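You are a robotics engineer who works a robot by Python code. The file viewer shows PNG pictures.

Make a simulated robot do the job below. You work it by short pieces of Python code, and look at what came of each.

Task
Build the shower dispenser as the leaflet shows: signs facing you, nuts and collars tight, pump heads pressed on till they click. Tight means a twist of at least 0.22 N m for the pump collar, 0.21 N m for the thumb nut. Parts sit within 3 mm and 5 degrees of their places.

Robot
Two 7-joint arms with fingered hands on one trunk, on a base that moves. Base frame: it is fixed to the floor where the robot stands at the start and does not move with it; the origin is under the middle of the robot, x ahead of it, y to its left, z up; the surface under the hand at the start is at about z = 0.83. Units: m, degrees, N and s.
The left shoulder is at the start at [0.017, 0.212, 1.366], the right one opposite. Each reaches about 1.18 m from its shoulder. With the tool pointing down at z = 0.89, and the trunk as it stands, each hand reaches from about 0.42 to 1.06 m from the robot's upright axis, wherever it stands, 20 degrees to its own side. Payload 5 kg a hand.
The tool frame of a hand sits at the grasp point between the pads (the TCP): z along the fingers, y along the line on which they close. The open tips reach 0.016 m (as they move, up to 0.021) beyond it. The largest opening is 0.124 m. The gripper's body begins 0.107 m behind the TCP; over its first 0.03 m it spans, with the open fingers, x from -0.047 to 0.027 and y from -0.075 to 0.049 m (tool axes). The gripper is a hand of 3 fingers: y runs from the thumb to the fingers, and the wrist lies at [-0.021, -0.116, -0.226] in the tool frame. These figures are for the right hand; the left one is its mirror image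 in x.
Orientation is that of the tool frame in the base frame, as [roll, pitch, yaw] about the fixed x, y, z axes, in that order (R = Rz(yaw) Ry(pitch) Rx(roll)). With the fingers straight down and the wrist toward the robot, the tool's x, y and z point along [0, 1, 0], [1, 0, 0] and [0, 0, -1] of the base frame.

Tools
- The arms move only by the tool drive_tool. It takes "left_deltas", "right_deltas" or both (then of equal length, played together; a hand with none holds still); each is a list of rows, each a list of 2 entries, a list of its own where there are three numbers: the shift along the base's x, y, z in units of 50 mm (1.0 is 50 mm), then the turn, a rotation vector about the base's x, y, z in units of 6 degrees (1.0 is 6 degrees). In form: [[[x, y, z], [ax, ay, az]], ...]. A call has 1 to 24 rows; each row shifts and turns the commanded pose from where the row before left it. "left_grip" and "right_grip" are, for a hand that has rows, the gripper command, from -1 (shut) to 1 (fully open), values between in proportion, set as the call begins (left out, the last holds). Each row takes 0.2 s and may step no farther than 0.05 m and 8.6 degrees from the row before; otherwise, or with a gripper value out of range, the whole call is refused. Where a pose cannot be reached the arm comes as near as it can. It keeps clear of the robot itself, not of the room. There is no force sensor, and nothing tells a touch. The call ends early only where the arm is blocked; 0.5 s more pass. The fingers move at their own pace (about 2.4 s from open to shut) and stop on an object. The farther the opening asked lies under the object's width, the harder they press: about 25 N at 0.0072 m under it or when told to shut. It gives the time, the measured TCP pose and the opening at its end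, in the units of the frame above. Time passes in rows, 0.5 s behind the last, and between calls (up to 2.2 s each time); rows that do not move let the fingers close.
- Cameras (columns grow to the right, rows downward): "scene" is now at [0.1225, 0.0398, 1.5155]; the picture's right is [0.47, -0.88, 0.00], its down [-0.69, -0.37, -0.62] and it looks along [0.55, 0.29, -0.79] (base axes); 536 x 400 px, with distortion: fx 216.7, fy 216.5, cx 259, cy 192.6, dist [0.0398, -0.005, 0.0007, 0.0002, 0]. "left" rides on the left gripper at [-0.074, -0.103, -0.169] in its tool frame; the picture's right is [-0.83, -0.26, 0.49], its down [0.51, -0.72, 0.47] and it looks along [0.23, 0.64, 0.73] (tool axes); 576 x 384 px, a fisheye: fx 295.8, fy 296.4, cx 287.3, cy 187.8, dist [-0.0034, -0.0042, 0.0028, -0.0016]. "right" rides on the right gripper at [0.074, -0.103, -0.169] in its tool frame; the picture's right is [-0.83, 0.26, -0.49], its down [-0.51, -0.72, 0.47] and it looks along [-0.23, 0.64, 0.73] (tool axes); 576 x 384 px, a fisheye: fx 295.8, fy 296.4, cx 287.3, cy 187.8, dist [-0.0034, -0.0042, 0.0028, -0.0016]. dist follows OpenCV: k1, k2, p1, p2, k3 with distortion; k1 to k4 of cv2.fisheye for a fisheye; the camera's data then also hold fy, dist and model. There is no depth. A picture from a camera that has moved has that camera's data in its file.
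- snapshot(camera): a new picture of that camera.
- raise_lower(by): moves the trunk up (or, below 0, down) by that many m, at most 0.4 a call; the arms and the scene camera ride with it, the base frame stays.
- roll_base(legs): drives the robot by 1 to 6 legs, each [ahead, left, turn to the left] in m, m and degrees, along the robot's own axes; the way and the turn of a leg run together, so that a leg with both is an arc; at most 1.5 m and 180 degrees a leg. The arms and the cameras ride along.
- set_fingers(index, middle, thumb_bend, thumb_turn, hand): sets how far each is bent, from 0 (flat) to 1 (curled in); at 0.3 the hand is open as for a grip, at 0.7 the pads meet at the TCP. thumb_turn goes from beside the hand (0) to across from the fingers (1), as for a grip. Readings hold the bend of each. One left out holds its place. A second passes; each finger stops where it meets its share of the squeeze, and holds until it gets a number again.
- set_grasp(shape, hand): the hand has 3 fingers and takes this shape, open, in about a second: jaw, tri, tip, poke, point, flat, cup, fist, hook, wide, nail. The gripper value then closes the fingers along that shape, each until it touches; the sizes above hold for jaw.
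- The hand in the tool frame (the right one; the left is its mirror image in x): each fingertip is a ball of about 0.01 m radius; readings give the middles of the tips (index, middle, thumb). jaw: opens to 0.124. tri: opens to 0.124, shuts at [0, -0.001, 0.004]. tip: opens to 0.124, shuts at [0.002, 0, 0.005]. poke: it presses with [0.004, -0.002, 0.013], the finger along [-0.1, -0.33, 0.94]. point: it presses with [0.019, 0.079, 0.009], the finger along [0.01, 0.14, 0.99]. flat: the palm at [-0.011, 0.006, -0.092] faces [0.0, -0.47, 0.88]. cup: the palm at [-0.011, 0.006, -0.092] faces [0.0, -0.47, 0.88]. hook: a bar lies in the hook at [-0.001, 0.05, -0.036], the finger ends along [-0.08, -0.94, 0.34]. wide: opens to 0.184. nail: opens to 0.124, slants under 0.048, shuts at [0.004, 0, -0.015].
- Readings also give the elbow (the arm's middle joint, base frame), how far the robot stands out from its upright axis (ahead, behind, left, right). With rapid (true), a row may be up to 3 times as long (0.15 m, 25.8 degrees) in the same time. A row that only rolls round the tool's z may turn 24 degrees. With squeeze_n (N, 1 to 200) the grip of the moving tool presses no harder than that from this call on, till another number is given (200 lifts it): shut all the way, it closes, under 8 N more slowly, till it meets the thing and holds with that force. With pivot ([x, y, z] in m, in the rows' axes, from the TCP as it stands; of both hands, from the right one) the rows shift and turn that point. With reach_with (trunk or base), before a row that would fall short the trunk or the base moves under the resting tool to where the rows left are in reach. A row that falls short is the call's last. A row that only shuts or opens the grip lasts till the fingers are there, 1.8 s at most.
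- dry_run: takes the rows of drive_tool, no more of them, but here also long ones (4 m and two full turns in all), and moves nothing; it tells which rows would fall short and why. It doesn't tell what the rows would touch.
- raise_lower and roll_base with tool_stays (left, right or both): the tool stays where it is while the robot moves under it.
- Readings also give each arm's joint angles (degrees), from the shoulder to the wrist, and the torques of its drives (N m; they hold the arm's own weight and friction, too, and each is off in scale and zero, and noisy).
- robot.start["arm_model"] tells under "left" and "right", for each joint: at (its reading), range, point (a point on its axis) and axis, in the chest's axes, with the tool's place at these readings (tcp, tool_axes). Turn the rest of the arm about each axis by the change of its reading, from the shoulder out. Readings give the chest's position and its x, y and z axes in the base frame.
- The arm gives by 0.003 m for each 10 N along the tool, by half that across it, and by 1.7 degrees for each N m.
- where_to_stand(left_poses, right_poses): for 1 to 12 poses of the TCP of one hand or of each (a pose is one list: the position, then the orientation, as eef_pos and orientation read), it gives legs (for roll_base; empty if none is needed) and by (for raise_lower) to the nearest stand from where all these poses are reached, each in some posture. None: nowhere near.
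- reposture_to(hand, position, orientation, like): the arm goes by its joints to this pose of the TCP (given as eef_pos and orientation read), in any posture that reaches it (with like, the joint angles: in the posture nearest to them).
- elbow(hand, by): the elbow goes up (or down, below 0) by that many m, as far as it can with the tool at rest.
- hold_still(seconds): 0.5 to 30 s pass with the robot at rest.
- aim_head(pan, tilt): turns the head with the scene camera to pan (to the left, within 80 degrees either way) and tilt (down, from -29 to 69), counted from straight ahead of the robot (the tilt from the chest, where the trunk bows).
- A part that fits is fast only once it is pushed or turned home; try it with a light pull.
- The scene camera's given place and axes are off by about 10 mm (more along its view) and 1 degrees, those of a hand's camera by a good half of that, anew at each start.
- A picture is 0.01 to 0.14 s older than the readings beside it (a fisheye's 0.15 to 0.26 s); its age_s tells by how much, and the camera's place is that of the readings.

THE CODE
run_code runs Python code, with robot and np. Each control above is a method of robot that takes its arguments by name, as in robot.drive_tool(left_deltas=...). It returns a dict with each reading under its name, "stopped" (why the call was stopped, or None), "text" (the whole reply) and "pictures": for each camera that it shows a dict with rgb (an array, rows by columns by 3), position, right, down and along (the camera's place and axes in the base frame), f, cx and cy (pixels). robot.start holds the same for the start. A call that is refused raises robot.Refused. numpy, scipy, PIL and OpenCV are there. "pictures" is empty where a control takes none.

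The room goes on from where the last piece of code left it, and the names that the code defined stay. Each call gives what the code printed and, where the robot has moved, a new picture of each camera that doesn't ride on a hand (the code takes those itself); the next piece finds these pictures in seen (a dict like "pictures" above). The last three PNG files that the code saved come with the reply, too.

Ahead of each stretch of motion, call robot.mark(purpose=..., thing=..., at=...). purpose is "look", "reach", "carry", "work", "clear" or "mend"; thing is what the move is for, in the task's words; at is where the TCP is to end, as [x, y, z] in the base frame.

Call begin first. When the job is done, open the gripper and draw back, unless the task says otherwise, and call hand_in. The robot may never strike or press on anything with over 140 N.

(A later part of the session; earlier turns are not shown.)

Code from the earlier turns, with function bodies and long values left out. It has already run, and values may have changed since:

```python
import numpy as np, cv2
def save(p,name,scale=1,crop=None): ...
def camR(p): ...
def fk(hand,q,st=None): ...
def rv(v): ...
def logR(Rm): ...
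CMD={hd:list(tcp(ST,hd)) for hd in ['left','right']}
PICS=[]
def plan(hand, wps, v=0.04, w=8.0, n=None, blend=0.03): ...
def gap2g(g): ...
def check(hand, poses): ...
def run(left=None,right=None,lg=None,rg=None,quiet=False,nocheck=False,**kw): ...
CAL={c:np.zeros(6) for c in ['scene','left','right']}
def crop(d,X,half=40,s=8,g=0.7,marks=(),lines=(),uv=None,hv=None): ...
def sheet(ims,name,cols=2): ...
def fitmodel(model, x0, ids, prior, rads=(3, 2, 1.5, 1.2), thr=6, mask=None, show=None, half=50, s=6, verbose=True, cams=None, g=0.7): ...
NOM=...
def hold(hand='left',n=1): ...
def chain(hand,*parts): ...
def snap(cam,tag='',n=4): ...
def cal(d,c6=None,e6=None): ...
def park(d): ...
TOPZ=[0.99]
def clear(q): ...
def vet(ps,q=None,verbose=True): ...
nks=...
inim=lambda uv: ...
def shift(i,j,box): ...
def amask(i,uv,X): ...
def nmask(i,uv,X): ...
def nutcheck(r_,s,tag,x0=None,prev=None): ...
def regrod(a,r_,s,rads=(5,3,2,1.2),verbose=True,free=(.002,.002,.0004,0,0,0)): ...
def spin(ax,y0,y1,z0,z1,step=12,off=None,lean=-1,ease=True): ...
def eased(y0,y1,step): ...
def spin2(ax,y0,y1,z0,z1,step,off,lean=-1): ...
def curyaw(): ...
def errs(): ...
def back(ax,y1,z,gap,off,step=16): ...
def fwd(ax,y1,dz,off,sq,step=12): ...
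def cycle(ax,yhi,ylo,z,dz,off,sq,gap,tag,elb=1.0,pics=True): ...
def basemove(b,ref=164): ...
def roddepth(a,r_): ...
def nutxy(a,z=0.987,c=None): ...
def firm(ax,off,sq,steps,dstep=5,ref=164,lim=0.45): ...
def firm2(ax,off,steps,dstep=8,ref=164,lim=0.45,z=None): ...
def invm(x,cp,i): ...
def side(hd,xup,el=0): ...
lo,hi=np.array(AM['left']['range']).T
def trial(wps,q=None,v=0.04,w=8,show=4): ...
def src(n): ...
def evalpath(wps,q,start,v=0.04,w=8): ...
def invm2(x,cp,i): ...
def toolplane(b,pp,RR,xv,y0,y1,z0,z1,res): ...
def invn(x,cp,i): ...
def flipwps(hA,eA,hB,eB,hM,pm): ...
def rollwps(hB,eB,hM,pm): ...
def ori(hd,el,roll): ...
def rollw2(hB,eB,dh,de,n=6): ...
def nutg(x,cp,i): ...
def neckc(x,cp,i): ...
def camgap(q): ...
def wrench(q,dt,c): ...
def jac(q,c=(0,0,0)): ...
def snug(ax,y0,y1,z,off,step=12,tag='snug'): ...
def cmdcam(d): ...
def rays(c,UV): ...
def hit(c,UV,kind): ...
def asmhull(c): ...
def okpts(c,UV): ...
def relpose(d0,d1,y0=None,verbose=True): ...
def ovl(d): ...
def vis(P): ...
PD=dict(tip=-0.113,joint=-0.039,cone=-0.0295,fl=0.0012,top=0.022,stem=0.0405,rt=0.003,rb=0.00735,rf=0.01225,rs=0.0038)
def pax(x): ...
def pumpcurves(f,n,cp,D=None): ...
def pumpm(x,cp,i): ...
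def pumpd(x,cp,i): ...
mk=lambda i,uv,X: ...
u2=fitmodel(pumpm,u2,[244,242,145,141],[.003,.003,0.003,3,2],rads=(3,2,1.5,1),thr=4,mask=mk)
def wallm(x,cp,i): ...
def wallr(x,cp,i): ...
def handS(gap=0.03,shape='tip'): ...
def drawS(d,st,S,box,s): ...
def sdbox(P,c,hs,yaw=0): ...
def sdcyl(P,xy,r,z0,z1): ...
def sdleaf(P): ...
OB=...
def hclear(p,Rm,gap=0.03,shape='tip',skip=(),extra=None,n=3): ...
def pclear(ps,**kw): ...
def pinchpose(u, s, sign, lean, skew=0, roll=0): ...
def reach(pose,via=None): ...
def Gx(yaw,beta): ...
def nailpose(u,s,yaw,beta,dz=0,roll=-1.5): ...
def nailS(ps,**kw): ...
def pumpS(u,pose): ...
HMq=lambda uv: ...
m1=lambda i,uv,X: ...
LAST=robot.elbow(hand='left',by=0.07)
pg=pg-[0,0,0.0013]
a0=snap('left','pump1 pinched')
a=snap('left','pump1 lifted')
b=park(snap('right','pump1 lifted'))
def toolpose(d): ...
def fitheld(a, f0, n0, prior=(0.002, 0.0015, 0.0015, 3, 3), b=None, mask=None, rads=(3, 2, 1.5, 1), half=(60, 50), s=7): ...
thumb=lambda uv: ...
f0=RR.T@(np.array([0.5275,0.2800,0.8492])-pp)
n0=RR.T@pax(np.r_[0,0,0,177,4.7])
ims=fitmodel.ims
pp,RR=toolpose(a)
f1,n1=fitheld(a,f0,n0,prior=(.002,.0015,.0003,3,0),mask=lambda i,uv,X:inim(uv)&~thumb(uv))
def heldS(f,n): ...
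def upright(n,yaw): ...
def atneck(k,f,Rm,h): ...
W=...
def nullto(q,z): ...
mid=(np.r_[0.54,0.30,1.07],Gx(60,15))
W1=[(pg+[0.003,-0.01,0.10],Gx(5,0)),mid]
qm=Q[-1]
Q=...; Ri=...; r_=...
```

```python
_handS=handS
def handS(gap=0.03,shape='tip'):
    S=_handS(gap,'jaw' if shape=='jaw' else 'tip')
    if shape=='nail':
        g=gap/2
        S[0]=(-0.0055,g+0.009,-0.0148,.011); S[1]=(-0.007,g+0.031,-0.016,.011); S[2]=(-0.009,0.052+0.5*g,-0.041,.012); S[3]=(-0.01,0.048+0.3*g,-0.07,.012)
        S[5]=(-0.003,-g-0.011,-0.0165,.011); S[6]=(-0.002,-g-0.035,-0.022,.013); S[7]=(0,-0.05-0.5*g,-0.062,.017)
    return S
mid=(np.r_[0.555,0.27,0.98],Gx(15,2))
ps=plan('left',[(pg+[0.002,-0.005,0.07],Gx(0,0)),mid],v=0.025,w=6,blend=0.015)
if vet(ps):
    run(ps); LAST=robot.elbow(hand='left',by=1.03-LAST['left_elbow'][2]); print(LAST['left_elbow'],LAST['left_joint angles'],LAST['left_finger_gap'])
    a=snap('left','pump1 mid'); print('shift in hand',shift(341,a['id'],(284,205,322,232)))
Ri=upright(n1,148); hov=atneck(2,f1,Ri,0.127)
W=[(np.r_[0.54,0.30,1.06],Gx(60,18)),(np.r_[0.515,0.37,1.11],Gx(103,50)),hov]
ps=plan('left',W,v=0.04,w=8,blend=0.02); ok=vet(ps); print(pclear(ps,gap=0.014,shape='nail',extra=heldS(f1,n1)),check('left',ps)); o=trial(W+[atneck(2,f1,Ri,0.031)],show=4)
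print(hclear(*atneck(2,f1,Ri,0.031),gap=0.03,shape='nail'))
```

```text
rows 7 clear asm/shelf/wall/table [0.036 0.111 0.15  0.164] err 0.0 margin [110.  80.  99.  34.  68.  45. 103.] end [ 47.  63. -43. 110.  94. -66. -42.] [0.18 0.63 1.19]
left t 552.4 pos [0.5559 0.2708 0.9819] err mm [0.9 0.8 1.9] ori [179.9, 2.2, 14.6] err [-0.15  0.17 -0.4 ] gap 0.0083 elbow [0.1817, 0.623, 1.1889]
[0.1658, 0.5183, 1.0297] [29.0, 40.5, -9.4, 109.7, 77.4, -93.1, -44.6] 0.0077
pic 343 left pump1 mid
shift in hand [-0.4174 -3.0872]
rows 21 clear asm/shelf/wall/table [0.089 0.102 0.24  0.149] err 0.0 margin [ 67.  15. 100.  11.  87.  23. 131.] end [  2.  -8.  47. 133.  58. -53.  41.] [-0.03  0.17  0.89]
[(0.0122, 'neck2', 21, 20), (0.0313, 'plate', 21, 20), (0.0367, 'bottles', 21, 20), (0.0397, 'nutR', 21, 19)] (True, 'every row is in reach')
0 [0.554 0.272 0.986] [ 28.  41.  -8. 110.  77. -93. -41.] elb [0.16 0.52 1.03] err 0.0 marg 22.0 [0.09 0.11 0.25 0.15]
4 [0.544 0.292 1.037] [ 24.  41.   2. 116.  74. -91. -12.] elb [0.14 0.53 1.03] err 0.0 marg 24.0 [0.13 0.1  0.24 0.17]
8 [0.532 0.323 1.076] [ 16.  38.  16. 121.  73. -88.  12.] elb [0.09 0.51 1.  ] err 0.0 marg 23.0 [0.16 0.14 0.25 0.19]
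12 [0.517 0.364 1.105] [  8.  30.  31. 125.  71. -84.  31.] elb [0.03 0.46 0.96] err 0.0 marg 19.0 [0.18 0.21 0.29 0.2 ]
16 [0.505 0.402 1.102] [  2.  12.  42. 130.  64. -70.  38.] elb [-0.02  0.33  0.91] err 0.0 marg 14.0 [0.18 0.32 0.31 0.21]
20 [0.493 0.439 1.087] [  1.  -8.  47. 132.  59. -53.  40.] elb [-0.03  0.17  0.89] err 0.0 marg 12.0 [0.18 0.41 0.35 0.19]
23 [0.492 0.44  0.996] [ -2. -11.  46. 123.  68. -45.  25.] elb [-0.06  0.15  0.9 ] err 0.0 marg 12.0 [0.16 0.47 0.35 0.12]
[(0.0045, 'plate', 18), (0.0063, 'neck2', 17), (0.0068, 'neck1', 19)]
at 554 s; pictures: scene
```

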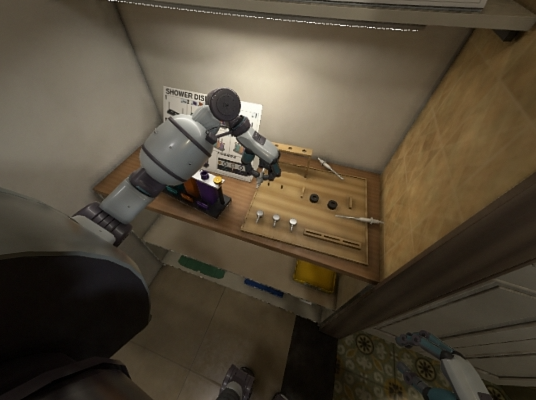

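```python
f2,n2=fitheld(a,f1,n1,prior=(.002,.0015,.0003,3,0),mask=lambda i,uv,X:inim(uv)&~thumb(uv)); print(f2,n2); ims=fitmodel.ims
if np.linalg.norm(f2-f1)<0.002 and LAST['left_finger_gap']>0.006:
    Ri=upright(n1,145); hov=atneck(2,f1,Ri,0.127)
    W=[(np.r_[0.54,0.30,1.06],Gx(55,20)),(np.r_[0.515,0.37,1.11],Gx(100,52)),hov]
    ps=plan('left',W,v=0.04,w=8,blend=0.02); run(ps+[ps[-1]]*2); print(LAST['left_joint angles'],LAST['left_fingertips'])
    a=snap('left','pump1 hover'); b=park(snap('right','pump1 hover')); sc=snap('scene','pump1 hover')
    f2,n2=fitheld(a,f1,n1,prior=(.002,.0015,.0003,3,0),mask=lambda i,uv,X:inim(uv)&~thumb(uv)); print(f2,n2); ims+=fitmodel.ims
    pp,RR=toolpose(a); M_=[pp+RR@(f2+n2*PD[k]) for k in('tip','joint','fl','stem')]; print(M_)
    ims+=[crop(b,None,30,11,0.6,uv=np.array([50,25]),marks=M_+[nks[2][:3]]),crop(sc,nks[2][:3]+[0,0,0.05],30,11,0.7,marks=M_+[nks[2][:3]])]
    save(a,'b.png',2)
sheet(ims,'a.png')
```

```text
fit [-0.0229 -0.0019 -0.0153 -1.8739  0.    ] 
 sd [0.0002 0.0002 0.0003 0.2305 0.    ] n [62] med px 0.19
[-0.0229 -0.0019 -0.0153] [-0.9962 -0.025  -0.0843]
left t 558.9 pos [0.4909 0.4407 1.0933] err mm [-1.1  1.2  1. ] ori [167.4, 85.2, 132.2] err [ 0.41 -0.47 -0.25] gap 0.0068 elbow [-0.1016, 0.2631, 0.9057]
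[-7.2, 3.3, 40.4, 131.6, 61.2, -42.5, 47.9] [[-0.0057, 0.0123, -0.014], [0.0136, -0.002, -0.0723], [-0.0024, -0.0169, -0.0174]]
pic 344 left pump1 hover
pic 345 right pump1 hover
pic 346 scene pump1 hover
fit [-0.0222 -0.0019 -0.0152 -2.2183  0.    ] 
 sd [0.0001 0.0002 0.0003 0.176  0.    ] n [58] med px 0.13
[-0.0222 -0.0019 -0.0152] [-0.996  -0.031  -0.0843]
[array([0.4826, 0.4511, 1.0028]), array([0.4803, 0.4483, 1.0749]), array([0.479 , 0.4466, 1.118 ]), array([0.4779, 0.4452, 1.1538])]
at 559 s; pictures: scene, b.png, a.png
```

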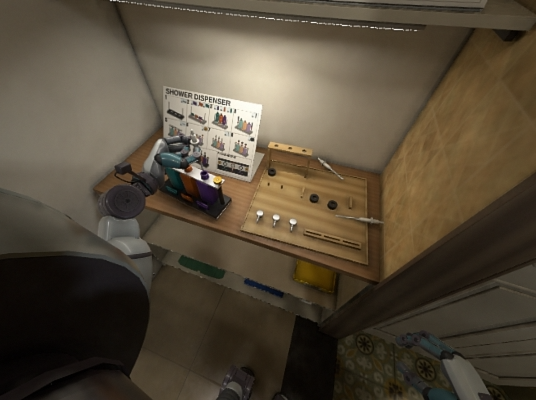

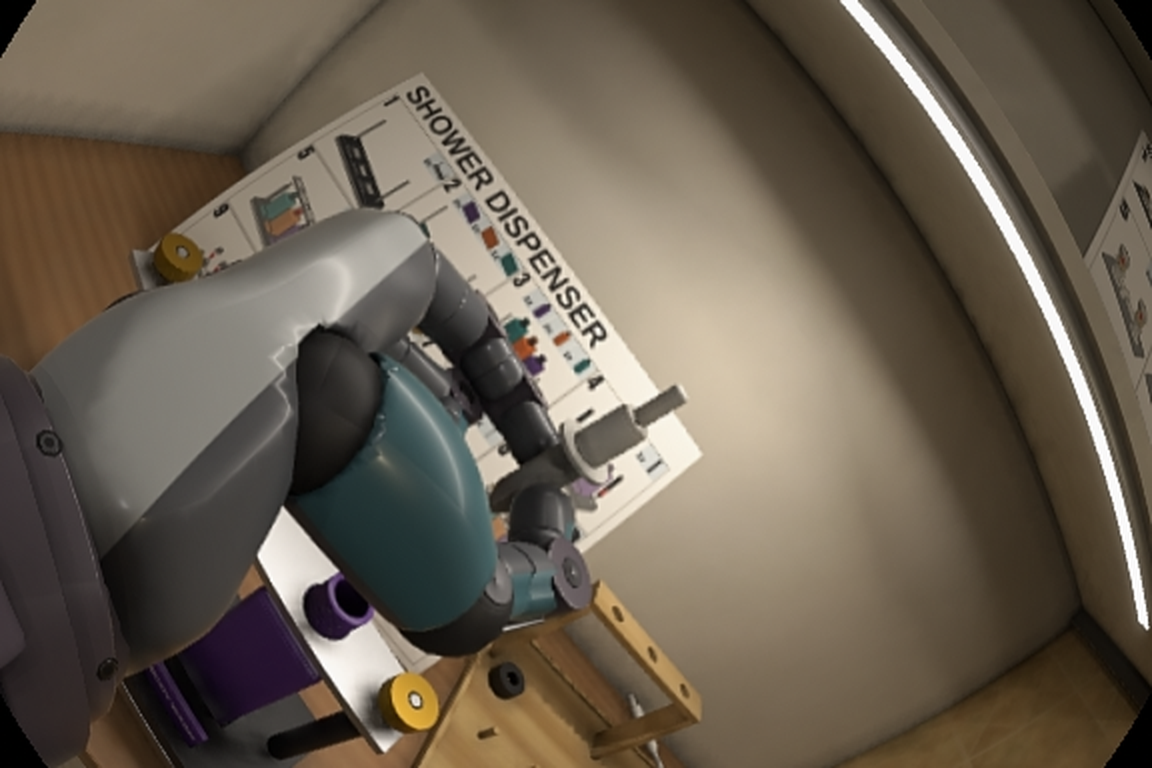

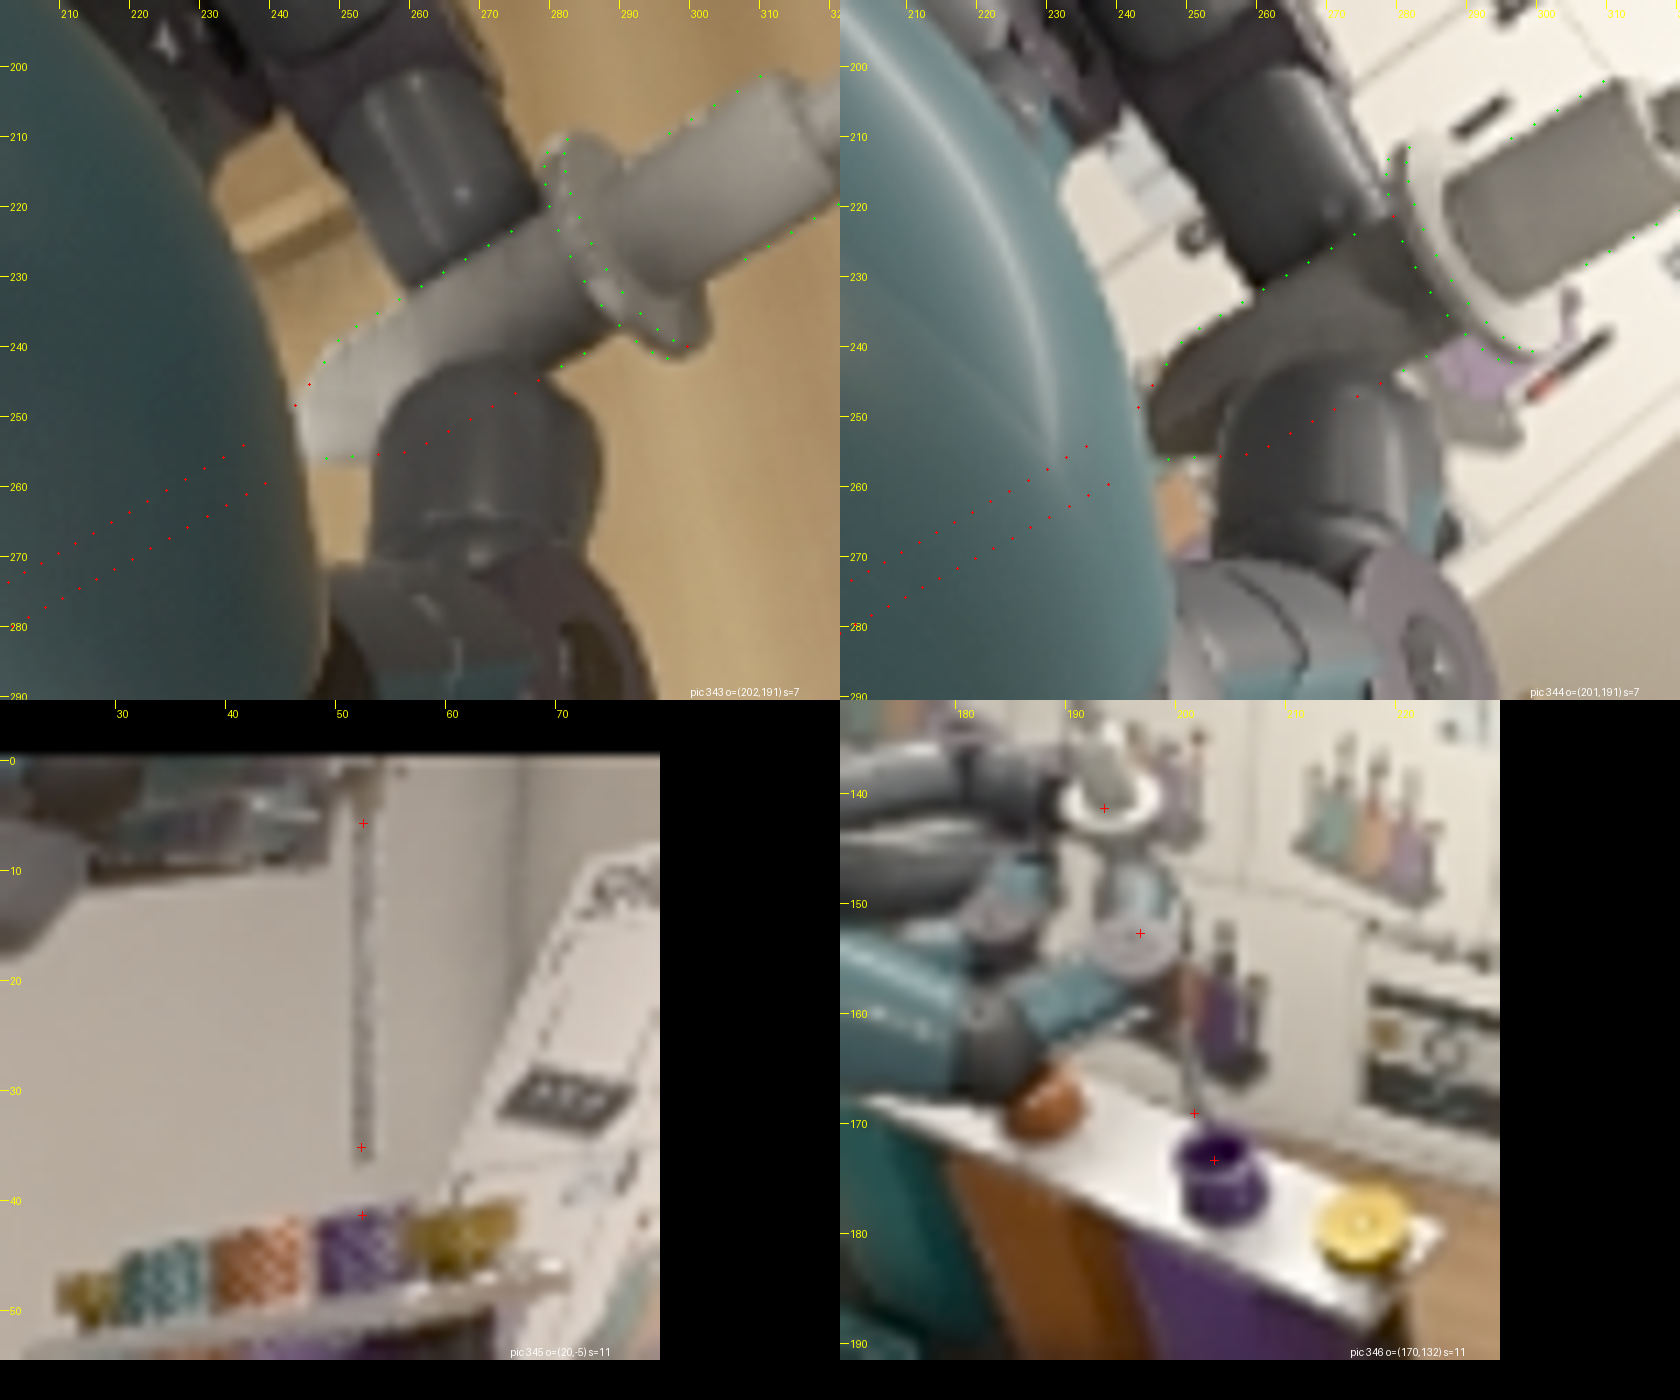

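```python
p0=CMD['left'][0]+[-0.0003,-0.0015,0]; pe=p0-[0,0,0.0965]+[0.001,0.0008,0]
ps=chain('left',([(p0-[0,0,0.022],Ri)],dict(v=0.008,blend=0.002)),([(pe+[0,0,0.012],Ri)],dict(v=0.016,blend=0.004)),([(pe,Ri)],dict(v=0.006,blend=0.002)))
if vet(ps):
    run(ps+[ps[-1]]); print(LAST['left_joint angles'],LAST['left_fingertips'])
    a=snap('left','pump1 in'); b=park(snap('right','pump1 in'))
    f2,n2=fitheld(a,f2,n2,prior=(.002,.0015,.0003,3,0),mask=lambda i,uv,X:inim(uv)&~thumb(uv)); print(f2,n2); ims=fitmodel.ims
    pp,RR=toolpose(a); M_=[pp+RR@(f2+n2*PD[k]) for k in('joint','fl','stem')]; print(M_)
    sheet(ims+[crop(b,None,25,14,0.6,uv=np.array([48,35]),marks=M_+[nks[2][:3]])],'a.png')
```

```text
rows 12 clear asm/shelf/wall/table [0.16  0.404 0.34  0.116] err 0.0 margin [ 55.  25. 107.  13.  91.  73. 124.] end [-11.   2.  36. 122.  73. -33.  31.] [-0.13  0.25  0.91]
left t 561.6 pos [0.4932 0.4399 0.997 ] err mm [0.5 1.1 1.2] ori [169.2, 85.1, 134.2] err [ 0.37 -0.29 -0.04] gap 0.0068 elbow [-0.1861, 0.3634, 0.9605]
[-20.4, 16.8, 26.6, 122.2, 67.9, -15.5, 46.1] [[-0.0057, 0.0123, -0.014], [0.0136, -0.002, -0.0723], [-0.0024, -0.0169, -0.0174]]
pic 347 left pump1 in
pic 348 right pump1 in
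fit [-0.0231 -0.0033 -0.0171 -0.0599  0.    ] 
 sd [0.0003 0.0005 0.0008 0.2167 0.    ] n [58] med px 0.25
[-0.0231 -0.0033 -0.0171] [-0.996  -0.032  -0.0843]
[array([0.4801, 0.4474, 0.9797]), array([0.4789, 0.4457, 1.0228]), array([0.4778, 0.4443, 1.0586])]
at 562 s; pictures: scene, a.png
```

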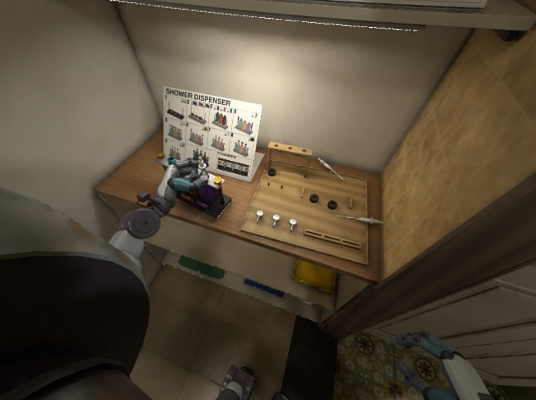

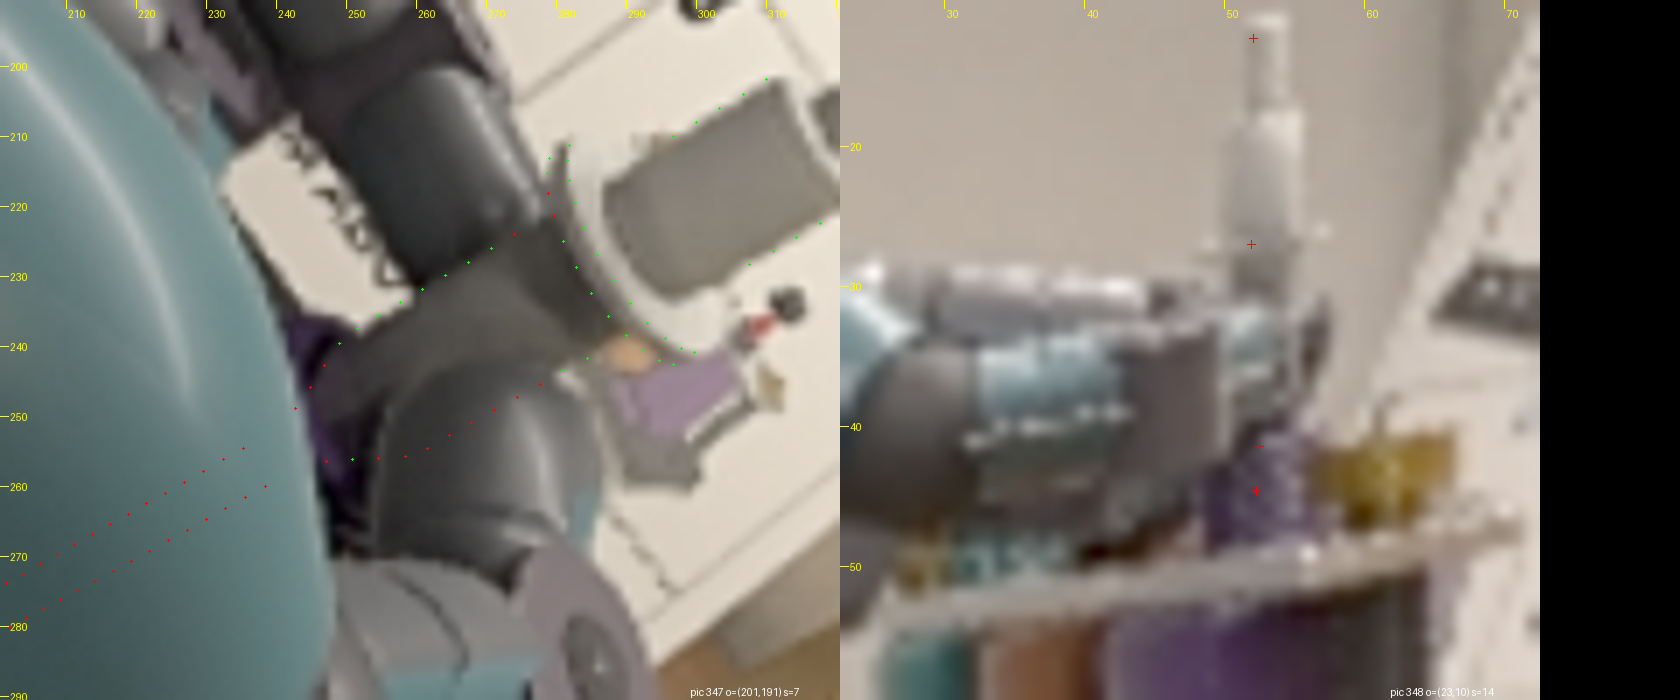

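```python
pe=pe-[0,0,0.002]; run([(pe,Ri)],quiet=True)
d_=np.r_[Ri[:2,2],0]; d_/=np.linalg.norm(d_)
robot.mark(purpose='clear',thing='pump',at=(pe-0.045*d_+[0,0,0.03]).tolist())
run(hold('left',5),lg=gap2g(0.034),nocheck=True); print(LAST['left_fingertips'])
a0=snap('left','pump1 released')
ps=plan('left',[(pe-0.02*d_+[0,0,0.006],Ri),(pe-0.045*d_+[0,0,0.03],Ri)],v=0.014,blend=0.005)
run(ps+[ps[-1]]); print(LAST['left_joint angles'])
a=snap('left','pump1 seated'); b=park(snap('right','pump1 seated'))
sheet([crop(a0,None,60,5,0.6,uv=np.array([280,235])),crop(a,nks[2][:3]+[0,0,0.01],60,5,0.6),crop(b,None,25,12,0.6,uv=np.array([48,35]))],'a.png',cols=3)
```

```text
left t 564.4 pos [0.4925 0.4352 0.9957] err mm [-0.2 -3.6  1.9] ori [170.2, 84.8, 136.2] err [ 0.53 -0.01  0.96] gap 0.0339 elbow [-0.1837, 0.3453, 0.9512]
[[-0.004, 0.0273, -0.0135], [0.0122, -0.0041, -0.0559], [-0.0036, -0.0276, -0.016]]
pic 349 left pump1 released
left t 565.9 pos [0.4557 0.467  1.0262] err mm [-0.1  2.4  2.4] ori [169.1, 85.0, 134.2] err [ 0.45 -0.23  0.06] gap 0.0339 elbow [-0.2263, 0.395, 0.9977]
[-27.0, 20.8, 30.7, 125.1, 73.7, -13.5, 46.7]
pic 350 left pump1 seated
pic 351 right pump1 seated
at 566 s; pictures: scene, a.png
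```

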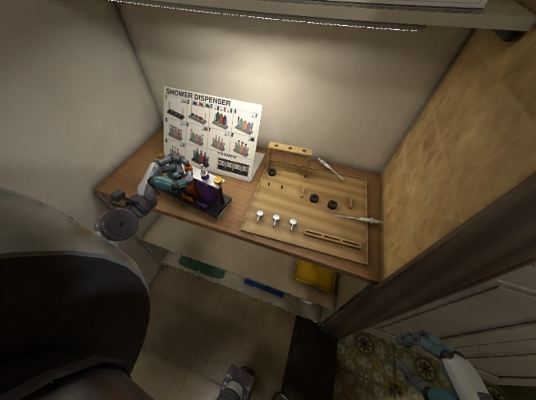

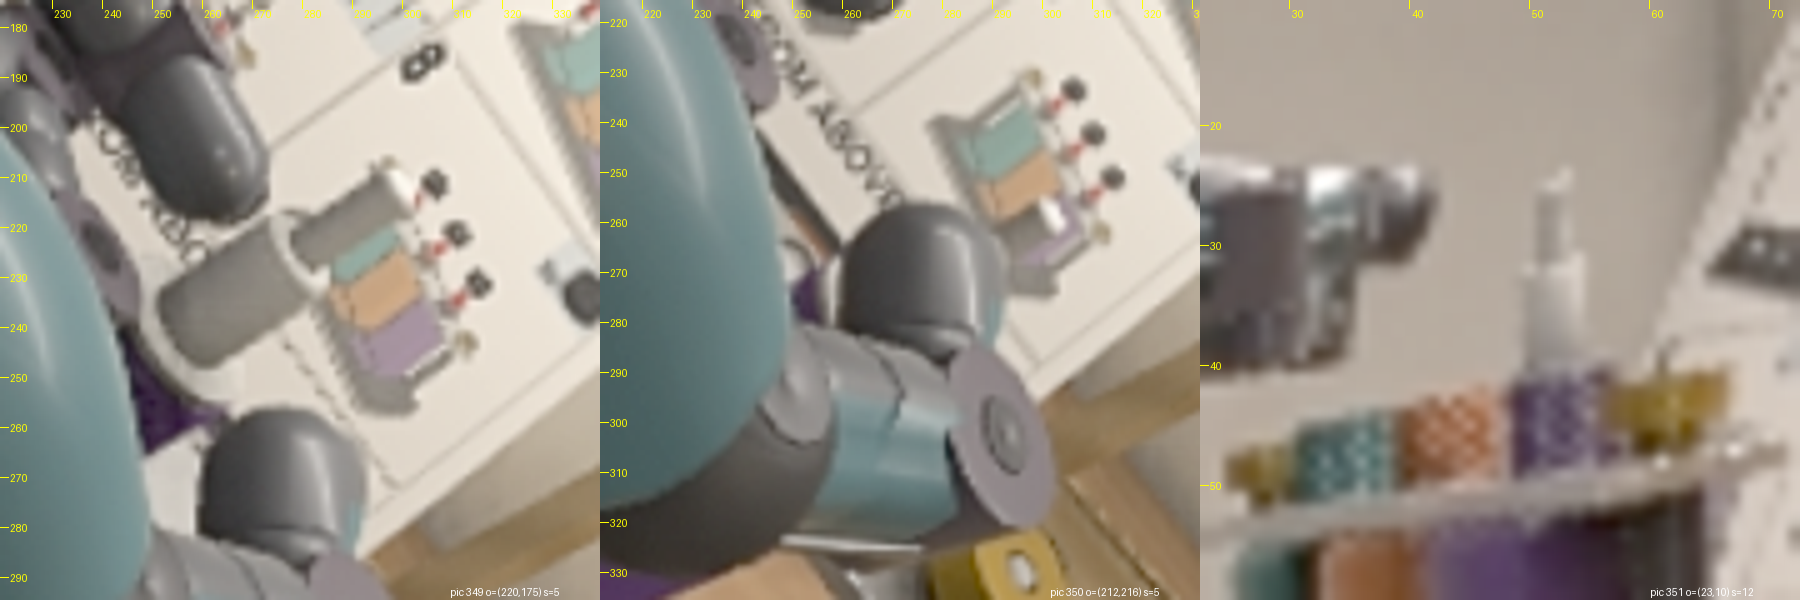

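```python
print('base vs first',basemove(b),'vs before',basemove(b,345))
print(PICS[349]['st']['left_joint torques'],PICS[347]['st']['left_joint torques'],LAST['left_joint torques'])
sc=snap('scene','after pump1')
for box in ((152,180,185,205),(200,195,235,222)): print(shift(346,sc['id'],box).round(2),shift(250,sc['id'],box).round(2))
sheet([crop(PICS[345],None,45,10,0.6,uv=np.array([48,75])),crop(b,None,45,10,0.6,uv=np.array([48,75]))],'a.png'); save(a,'b.png',2)
```

```text
base vs first [0.09 0.  ] vs before [-0.01 -0.02]
[1.9, 14.39, 15.15, 10.07, -0.24, 2.77, 0.09] [-0.25, 12.72, 8.32, 15.12, 0.33, 1.13, 0.03] [-4.03, 13.6, 9.79, 13.71, 0.35, 1.24, 0.01]
pic 352 scene after pump1
[0.91 5.11] [0.12 1.38]
[ 0.08 -0.06] [0.   0.11]
at 566 s; pictures: a.png, b.png
```

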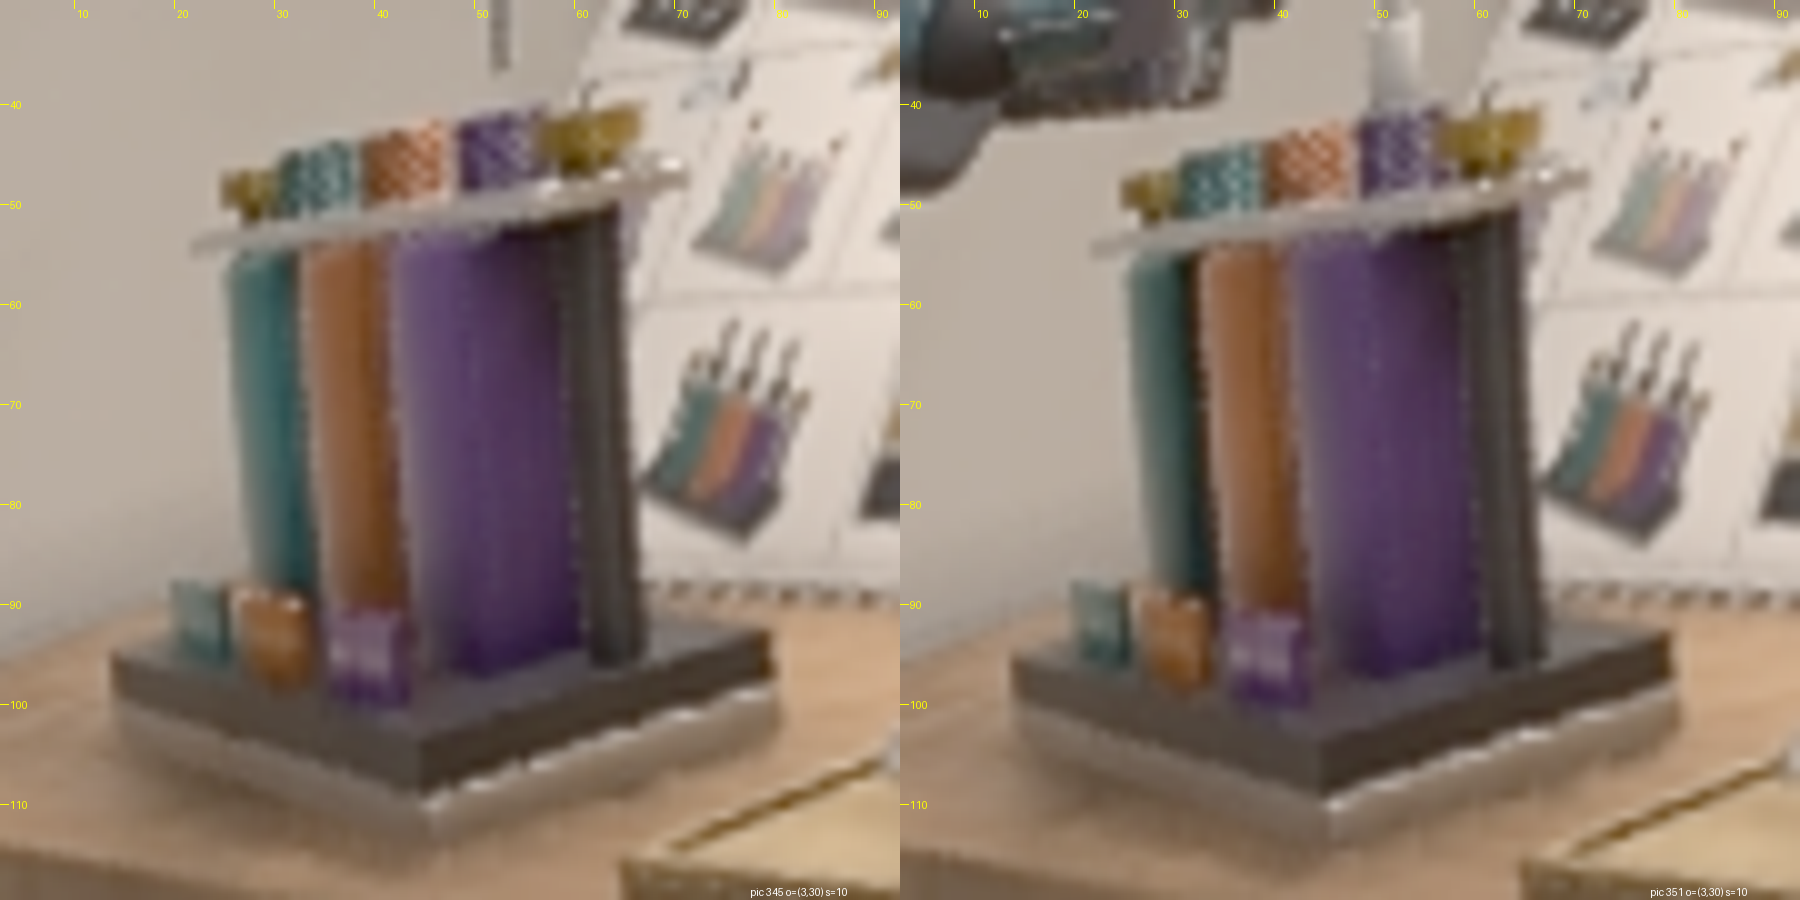

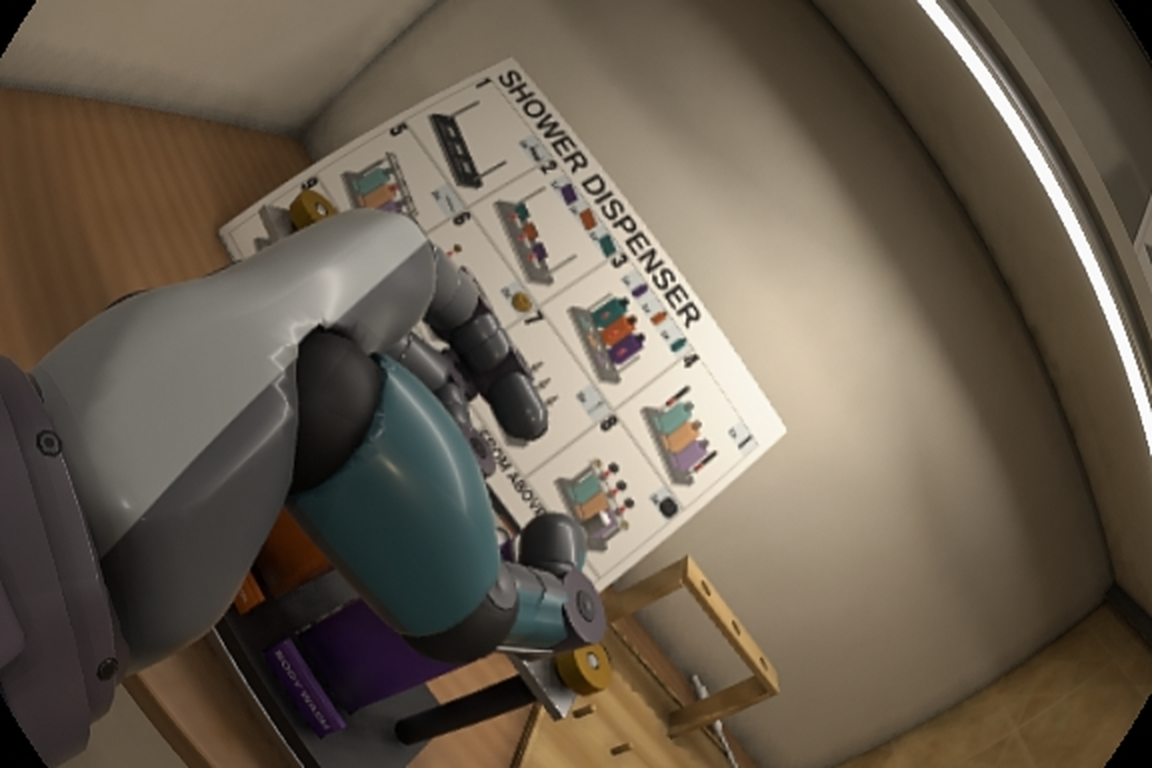

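```python
TOPZ[0]=1.028
OB['pumpR']=lambda P:np.minimum(sdcyl(P,nks[2],0.007,0.98,1.01),sdcyl(P,nks[2],0.004,0.98,1.028))
for be in (14,17,20):
    pg,Rg=nailpose(u2,-0.027,104.9,be,dz=0.004,roll=-2); print(be,pg,hclear(pg,Rg,gap=0.025,shape='nail',skip=('table',)))
pg,Rg=nailpose(u2,-0.027,104.9,16,dz=0.004,roll=-2)
W=[(np.r_[0.45,0.45,1.08],Gx(135,60)),(np.r_[0.52,0.28,1.07],Gx(115,30)),(np.r_[0.63,0.03,0.97],Rg),(pg-Rg[:,2]*0.05+[0,0.004,0],Rg)]
ps=plan('left',W,v=0.045,w=8,blend=0.03); vet(ps); print(pclear(ps,gap=0.03,shape='nail'),check('left',ps)); o=trial(W+[(pg,Rg)],show=3)
```

```text
14 [ 0.6625 -0.0782  0.8351] [(0.0031, 'right', 14), (0.0166, 'rest', 18), (0.0461, 'holder', 7)]
17 [ 0.6627 -0.079   0.8351] [(0.0121, 'right', 14), (0.0155, 'rest', 18), (0.0451, 'holder', 7)]
20 [ 0.6629 -0.0798  0.8351] [(0.0145, 'rest', 18), (0.0211, 'right', 14), (0.044, 'holder', 7)]
rows 19 clear asm/shelf/wall/table [0.115 0.205 0.162 0.071] err 0.0 margin [40. 39. 99.  4. 95. 25. 98.] end [ 38.  16. -48. 105.   2. -82.  71.] [0.25 0.32 0.96]
[(0.0265, 'right', 14, 18), (0.0353, 'neck1', 18, 0), (0.036, 'pumpR', 0, 0), (0.0397, 'rest', 1, 18)] (True, 'every row is in reach')
0 [0.455 0.463 1.032] [-26.  20.  33. 127.  68. -20.  51.] elb [-0.22  0.39  0.99] err 0.0 marg 17.0 [0.2  0.45 0.31 0.17]
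3 [0.453 0.445 1.078] [-25.  30.  40. 136.  55. -47.  64.] elb [-0.19  0.47  1.02] err 0.0 marg 8.0 [0.21 0.37 0.24 0.27]
6 [0.496 0.338 1.073] [-10.  46.  21. 140.  41. -65.  71.] elb [-0.07  0.56  1.05] err 0.0 marg 4.0 [0.19 0.28 0.17 0.28]
9 [0.541 0.232 1.051] [ 16.  48. -11. 138.  32. -81.  74.] elb [0.09 0.56 1.05] err 0.0 marg 6.0 [0.17 0.23 0.2  0.22]
12 [0.586 0.13  1.01 ] [ 29.  36. -29. 131.  19. -88.  71.] elb [0.18 0.48 1.  ] err 0.0 marg 13.0 [0.13 0.21 0.29 0.14]
15 [0.63  0.028 0.967] [ 37.  25. -41. 119.  10. -90.  68.] elb [0.24 0.39 0.98] err 0.0 marg 25.0 [0.11 0.21 0.39 0.09]
18 [ 0.656 -0.056  0.887] [ 38.  17. -48. 106.   2. -83.  71.] elb [0.25 0.32 0.96] err 0.0 marg 32.0 [0.14 0.26 0.46 0.07]
20 [ 0.663 -0.079  0.835] [ 36.  14. -50. 100.  -1. -77.  73.] elb [0.25 0.3  0.96] err 0.0 marg 37.0 [0.16 0.3  0.48 0.06]
at 566 s; pictures: scene
```

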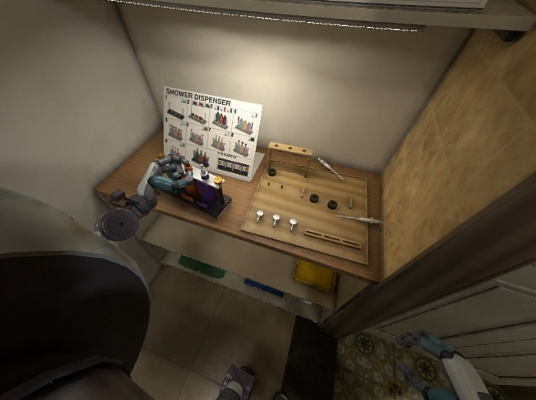

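```python
pg,Rg=nailpose(u2,-0.027,104.9,17,dz=0.004,roll=-2)
W=[(np.r_[0.47,0.465,1.08],Gx(135,62)),(np.r_[0.56,0.28,1.07],Gx(115,32)),(np.r_[0.64,0.03,0.97],Rg),(pg+[0,0.008,0.04],Rg)]
ps=plan('left',W,v=0.045,w=8,blend=0.03); print(pclear(ps,gap=0.03,shape='nail'))
robot.mark(purpose='reach',thing='pump',at=pg.tolist())
if vet(ps):
    run(ps+[ps[-1]]*2,lg=gap2g(0.025)); print(LAST['left_fingertips'],LAST['left_joint angles'])
    a=snap('left','pump2 pre'); sc=snap('scene','pump2 pre')
    ua=fitmodel(pumpm,u2,[a['id']],[.003,.003,0,1,0],rads=(4,3,2,1.5,1),thr=3,mask=lambda i,uv,X:inim(uv)&(uv[:,0]>294),show=True,half=(70,55),s=6)
    sheet(fitmodel.ims+[crop(sc,None,55,6,0.7,uv=np.array([350,190]))],'a.png'); save(a,'b.png',2); print(ua-u2)
```

```text
[(0.02, 'right', 14, 18), (0.0337, 'neck1', 18, 0), (0.0365, 'pumpR', 0, 0), (0.038, 'rest', 1, 18)]
rows 19 clear asm/shelf/wall/table [0.11  0.195 0.168 0.067] err 0.0 margin [40. 38. 99.  8. 95. 27. 99.] end [ 38.  15. -48. 104.   1. -80.  72.] [0.25 0.31 0.96]
left t 570.3 pos [ 0.6635 -0.0709  0.8771] err mm [0.8 0.1 2. ] ori [177.9, 17.0, 104.3] err [ 0.02 -0.09 -0.57] gap 0.0244 elbow [0.2444, 0.3017, 0.9524]
[[-0.005, 0.0232, -0.0139], [0.0124, -0.0038, -0.0573], [-0.0031, -0.023, -0.0163]] [36.1, 13.8, -45.6, 103.8, 0.5, -80.2, 69.0]
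pic 353 left pump2 pre
pic 354 scene pump2 pre
fit [  0.6677  -0.1039   0.8493 -74.5366   4.8116] 
 sd [0.0001 0.0001 0.     0.239  0.    ] n [59] med px 0.21
[-0.0002  0.0009  0.      0.5909  0.    ]
at 570 s; pictures: scene, a.png, b.png
```

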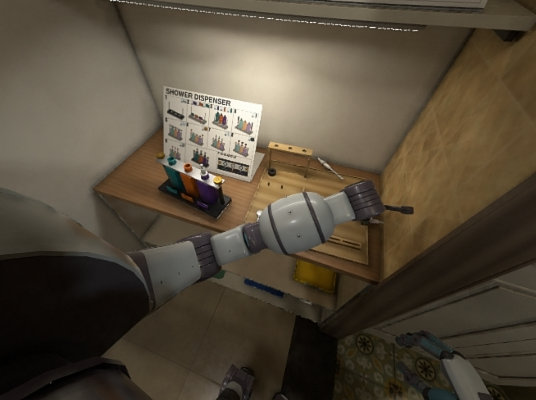

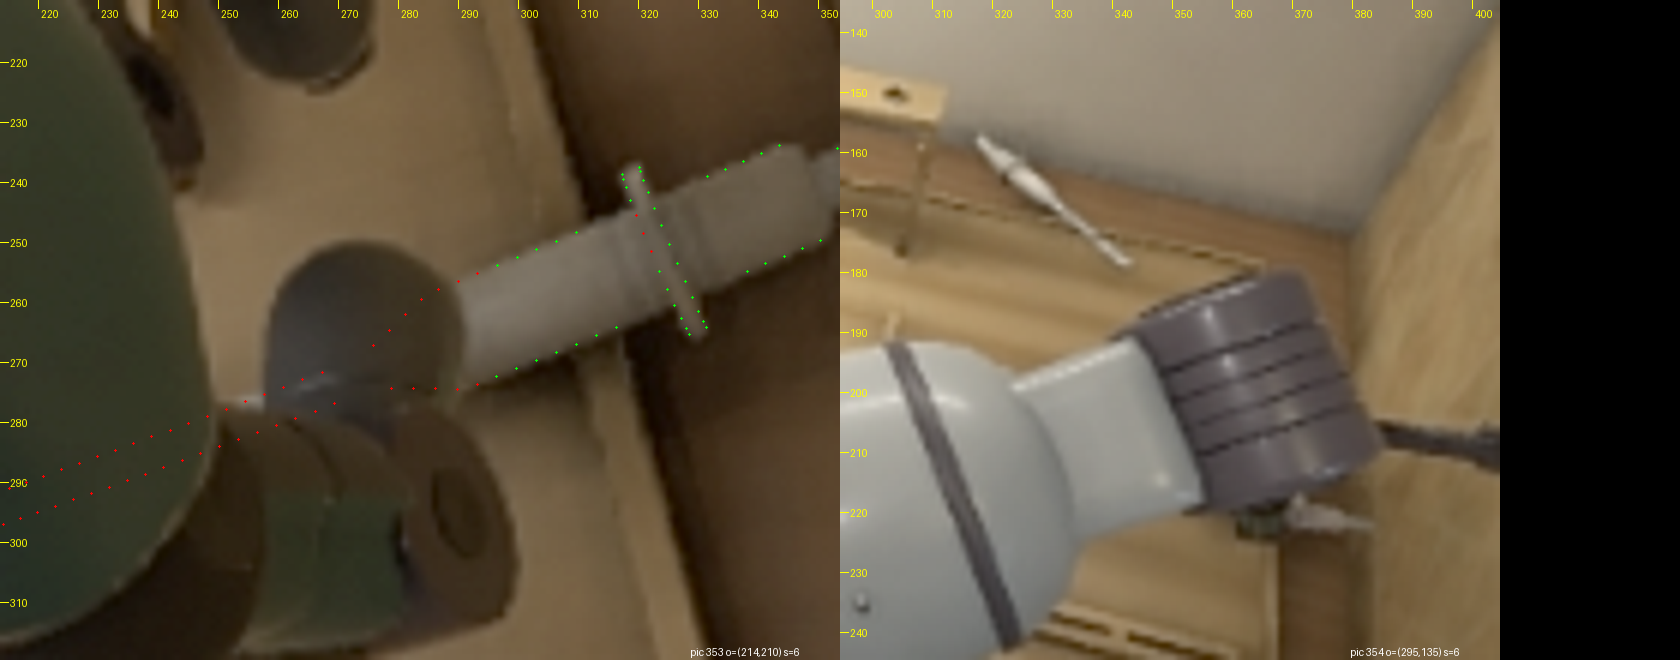

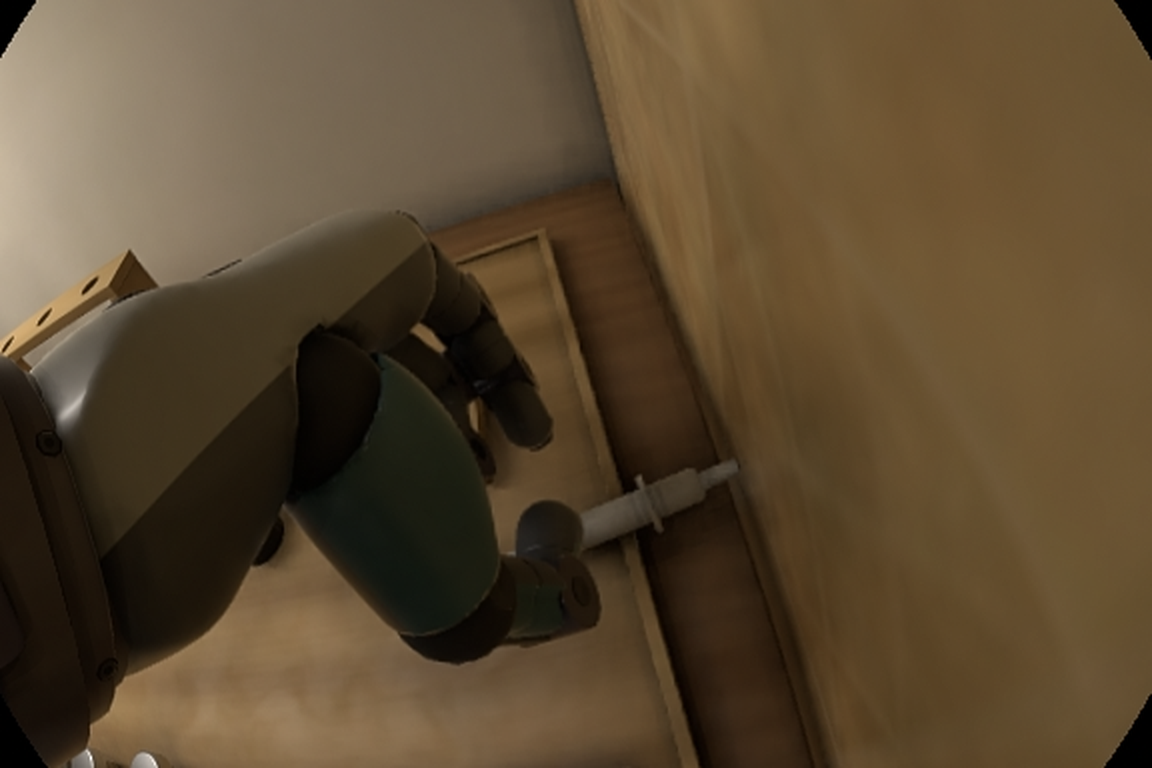

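```python
import inspect
a=snap('left','hover2b'); sc=snap('scene','s')
save(a,'a.png',2); save(sc,'b.png',2)
print(pax(u2), nailpose(u2,-0.027,104.9,17,0,-2))
print(hclear(pg,Rg,0.025,'nail'))
```

```text
pic 355 left hover2b
pic 356 scene s
[ 0.2558 -0.9631  0.0839] (array([ 0.6627, -0.079 ,  0.8311]), array([[-0.2459,  0.9632,  0.1089],
       [ 0.9242,  0.2668, -0.2734],
       [-0.2924,  0.0334, -0.9557]]))
[(0.0099, 'table', 5), (0.0121, 'right', 14), (0.0155, 'rest', 18)]
at 570 s; pictures: a.png, b.png
```

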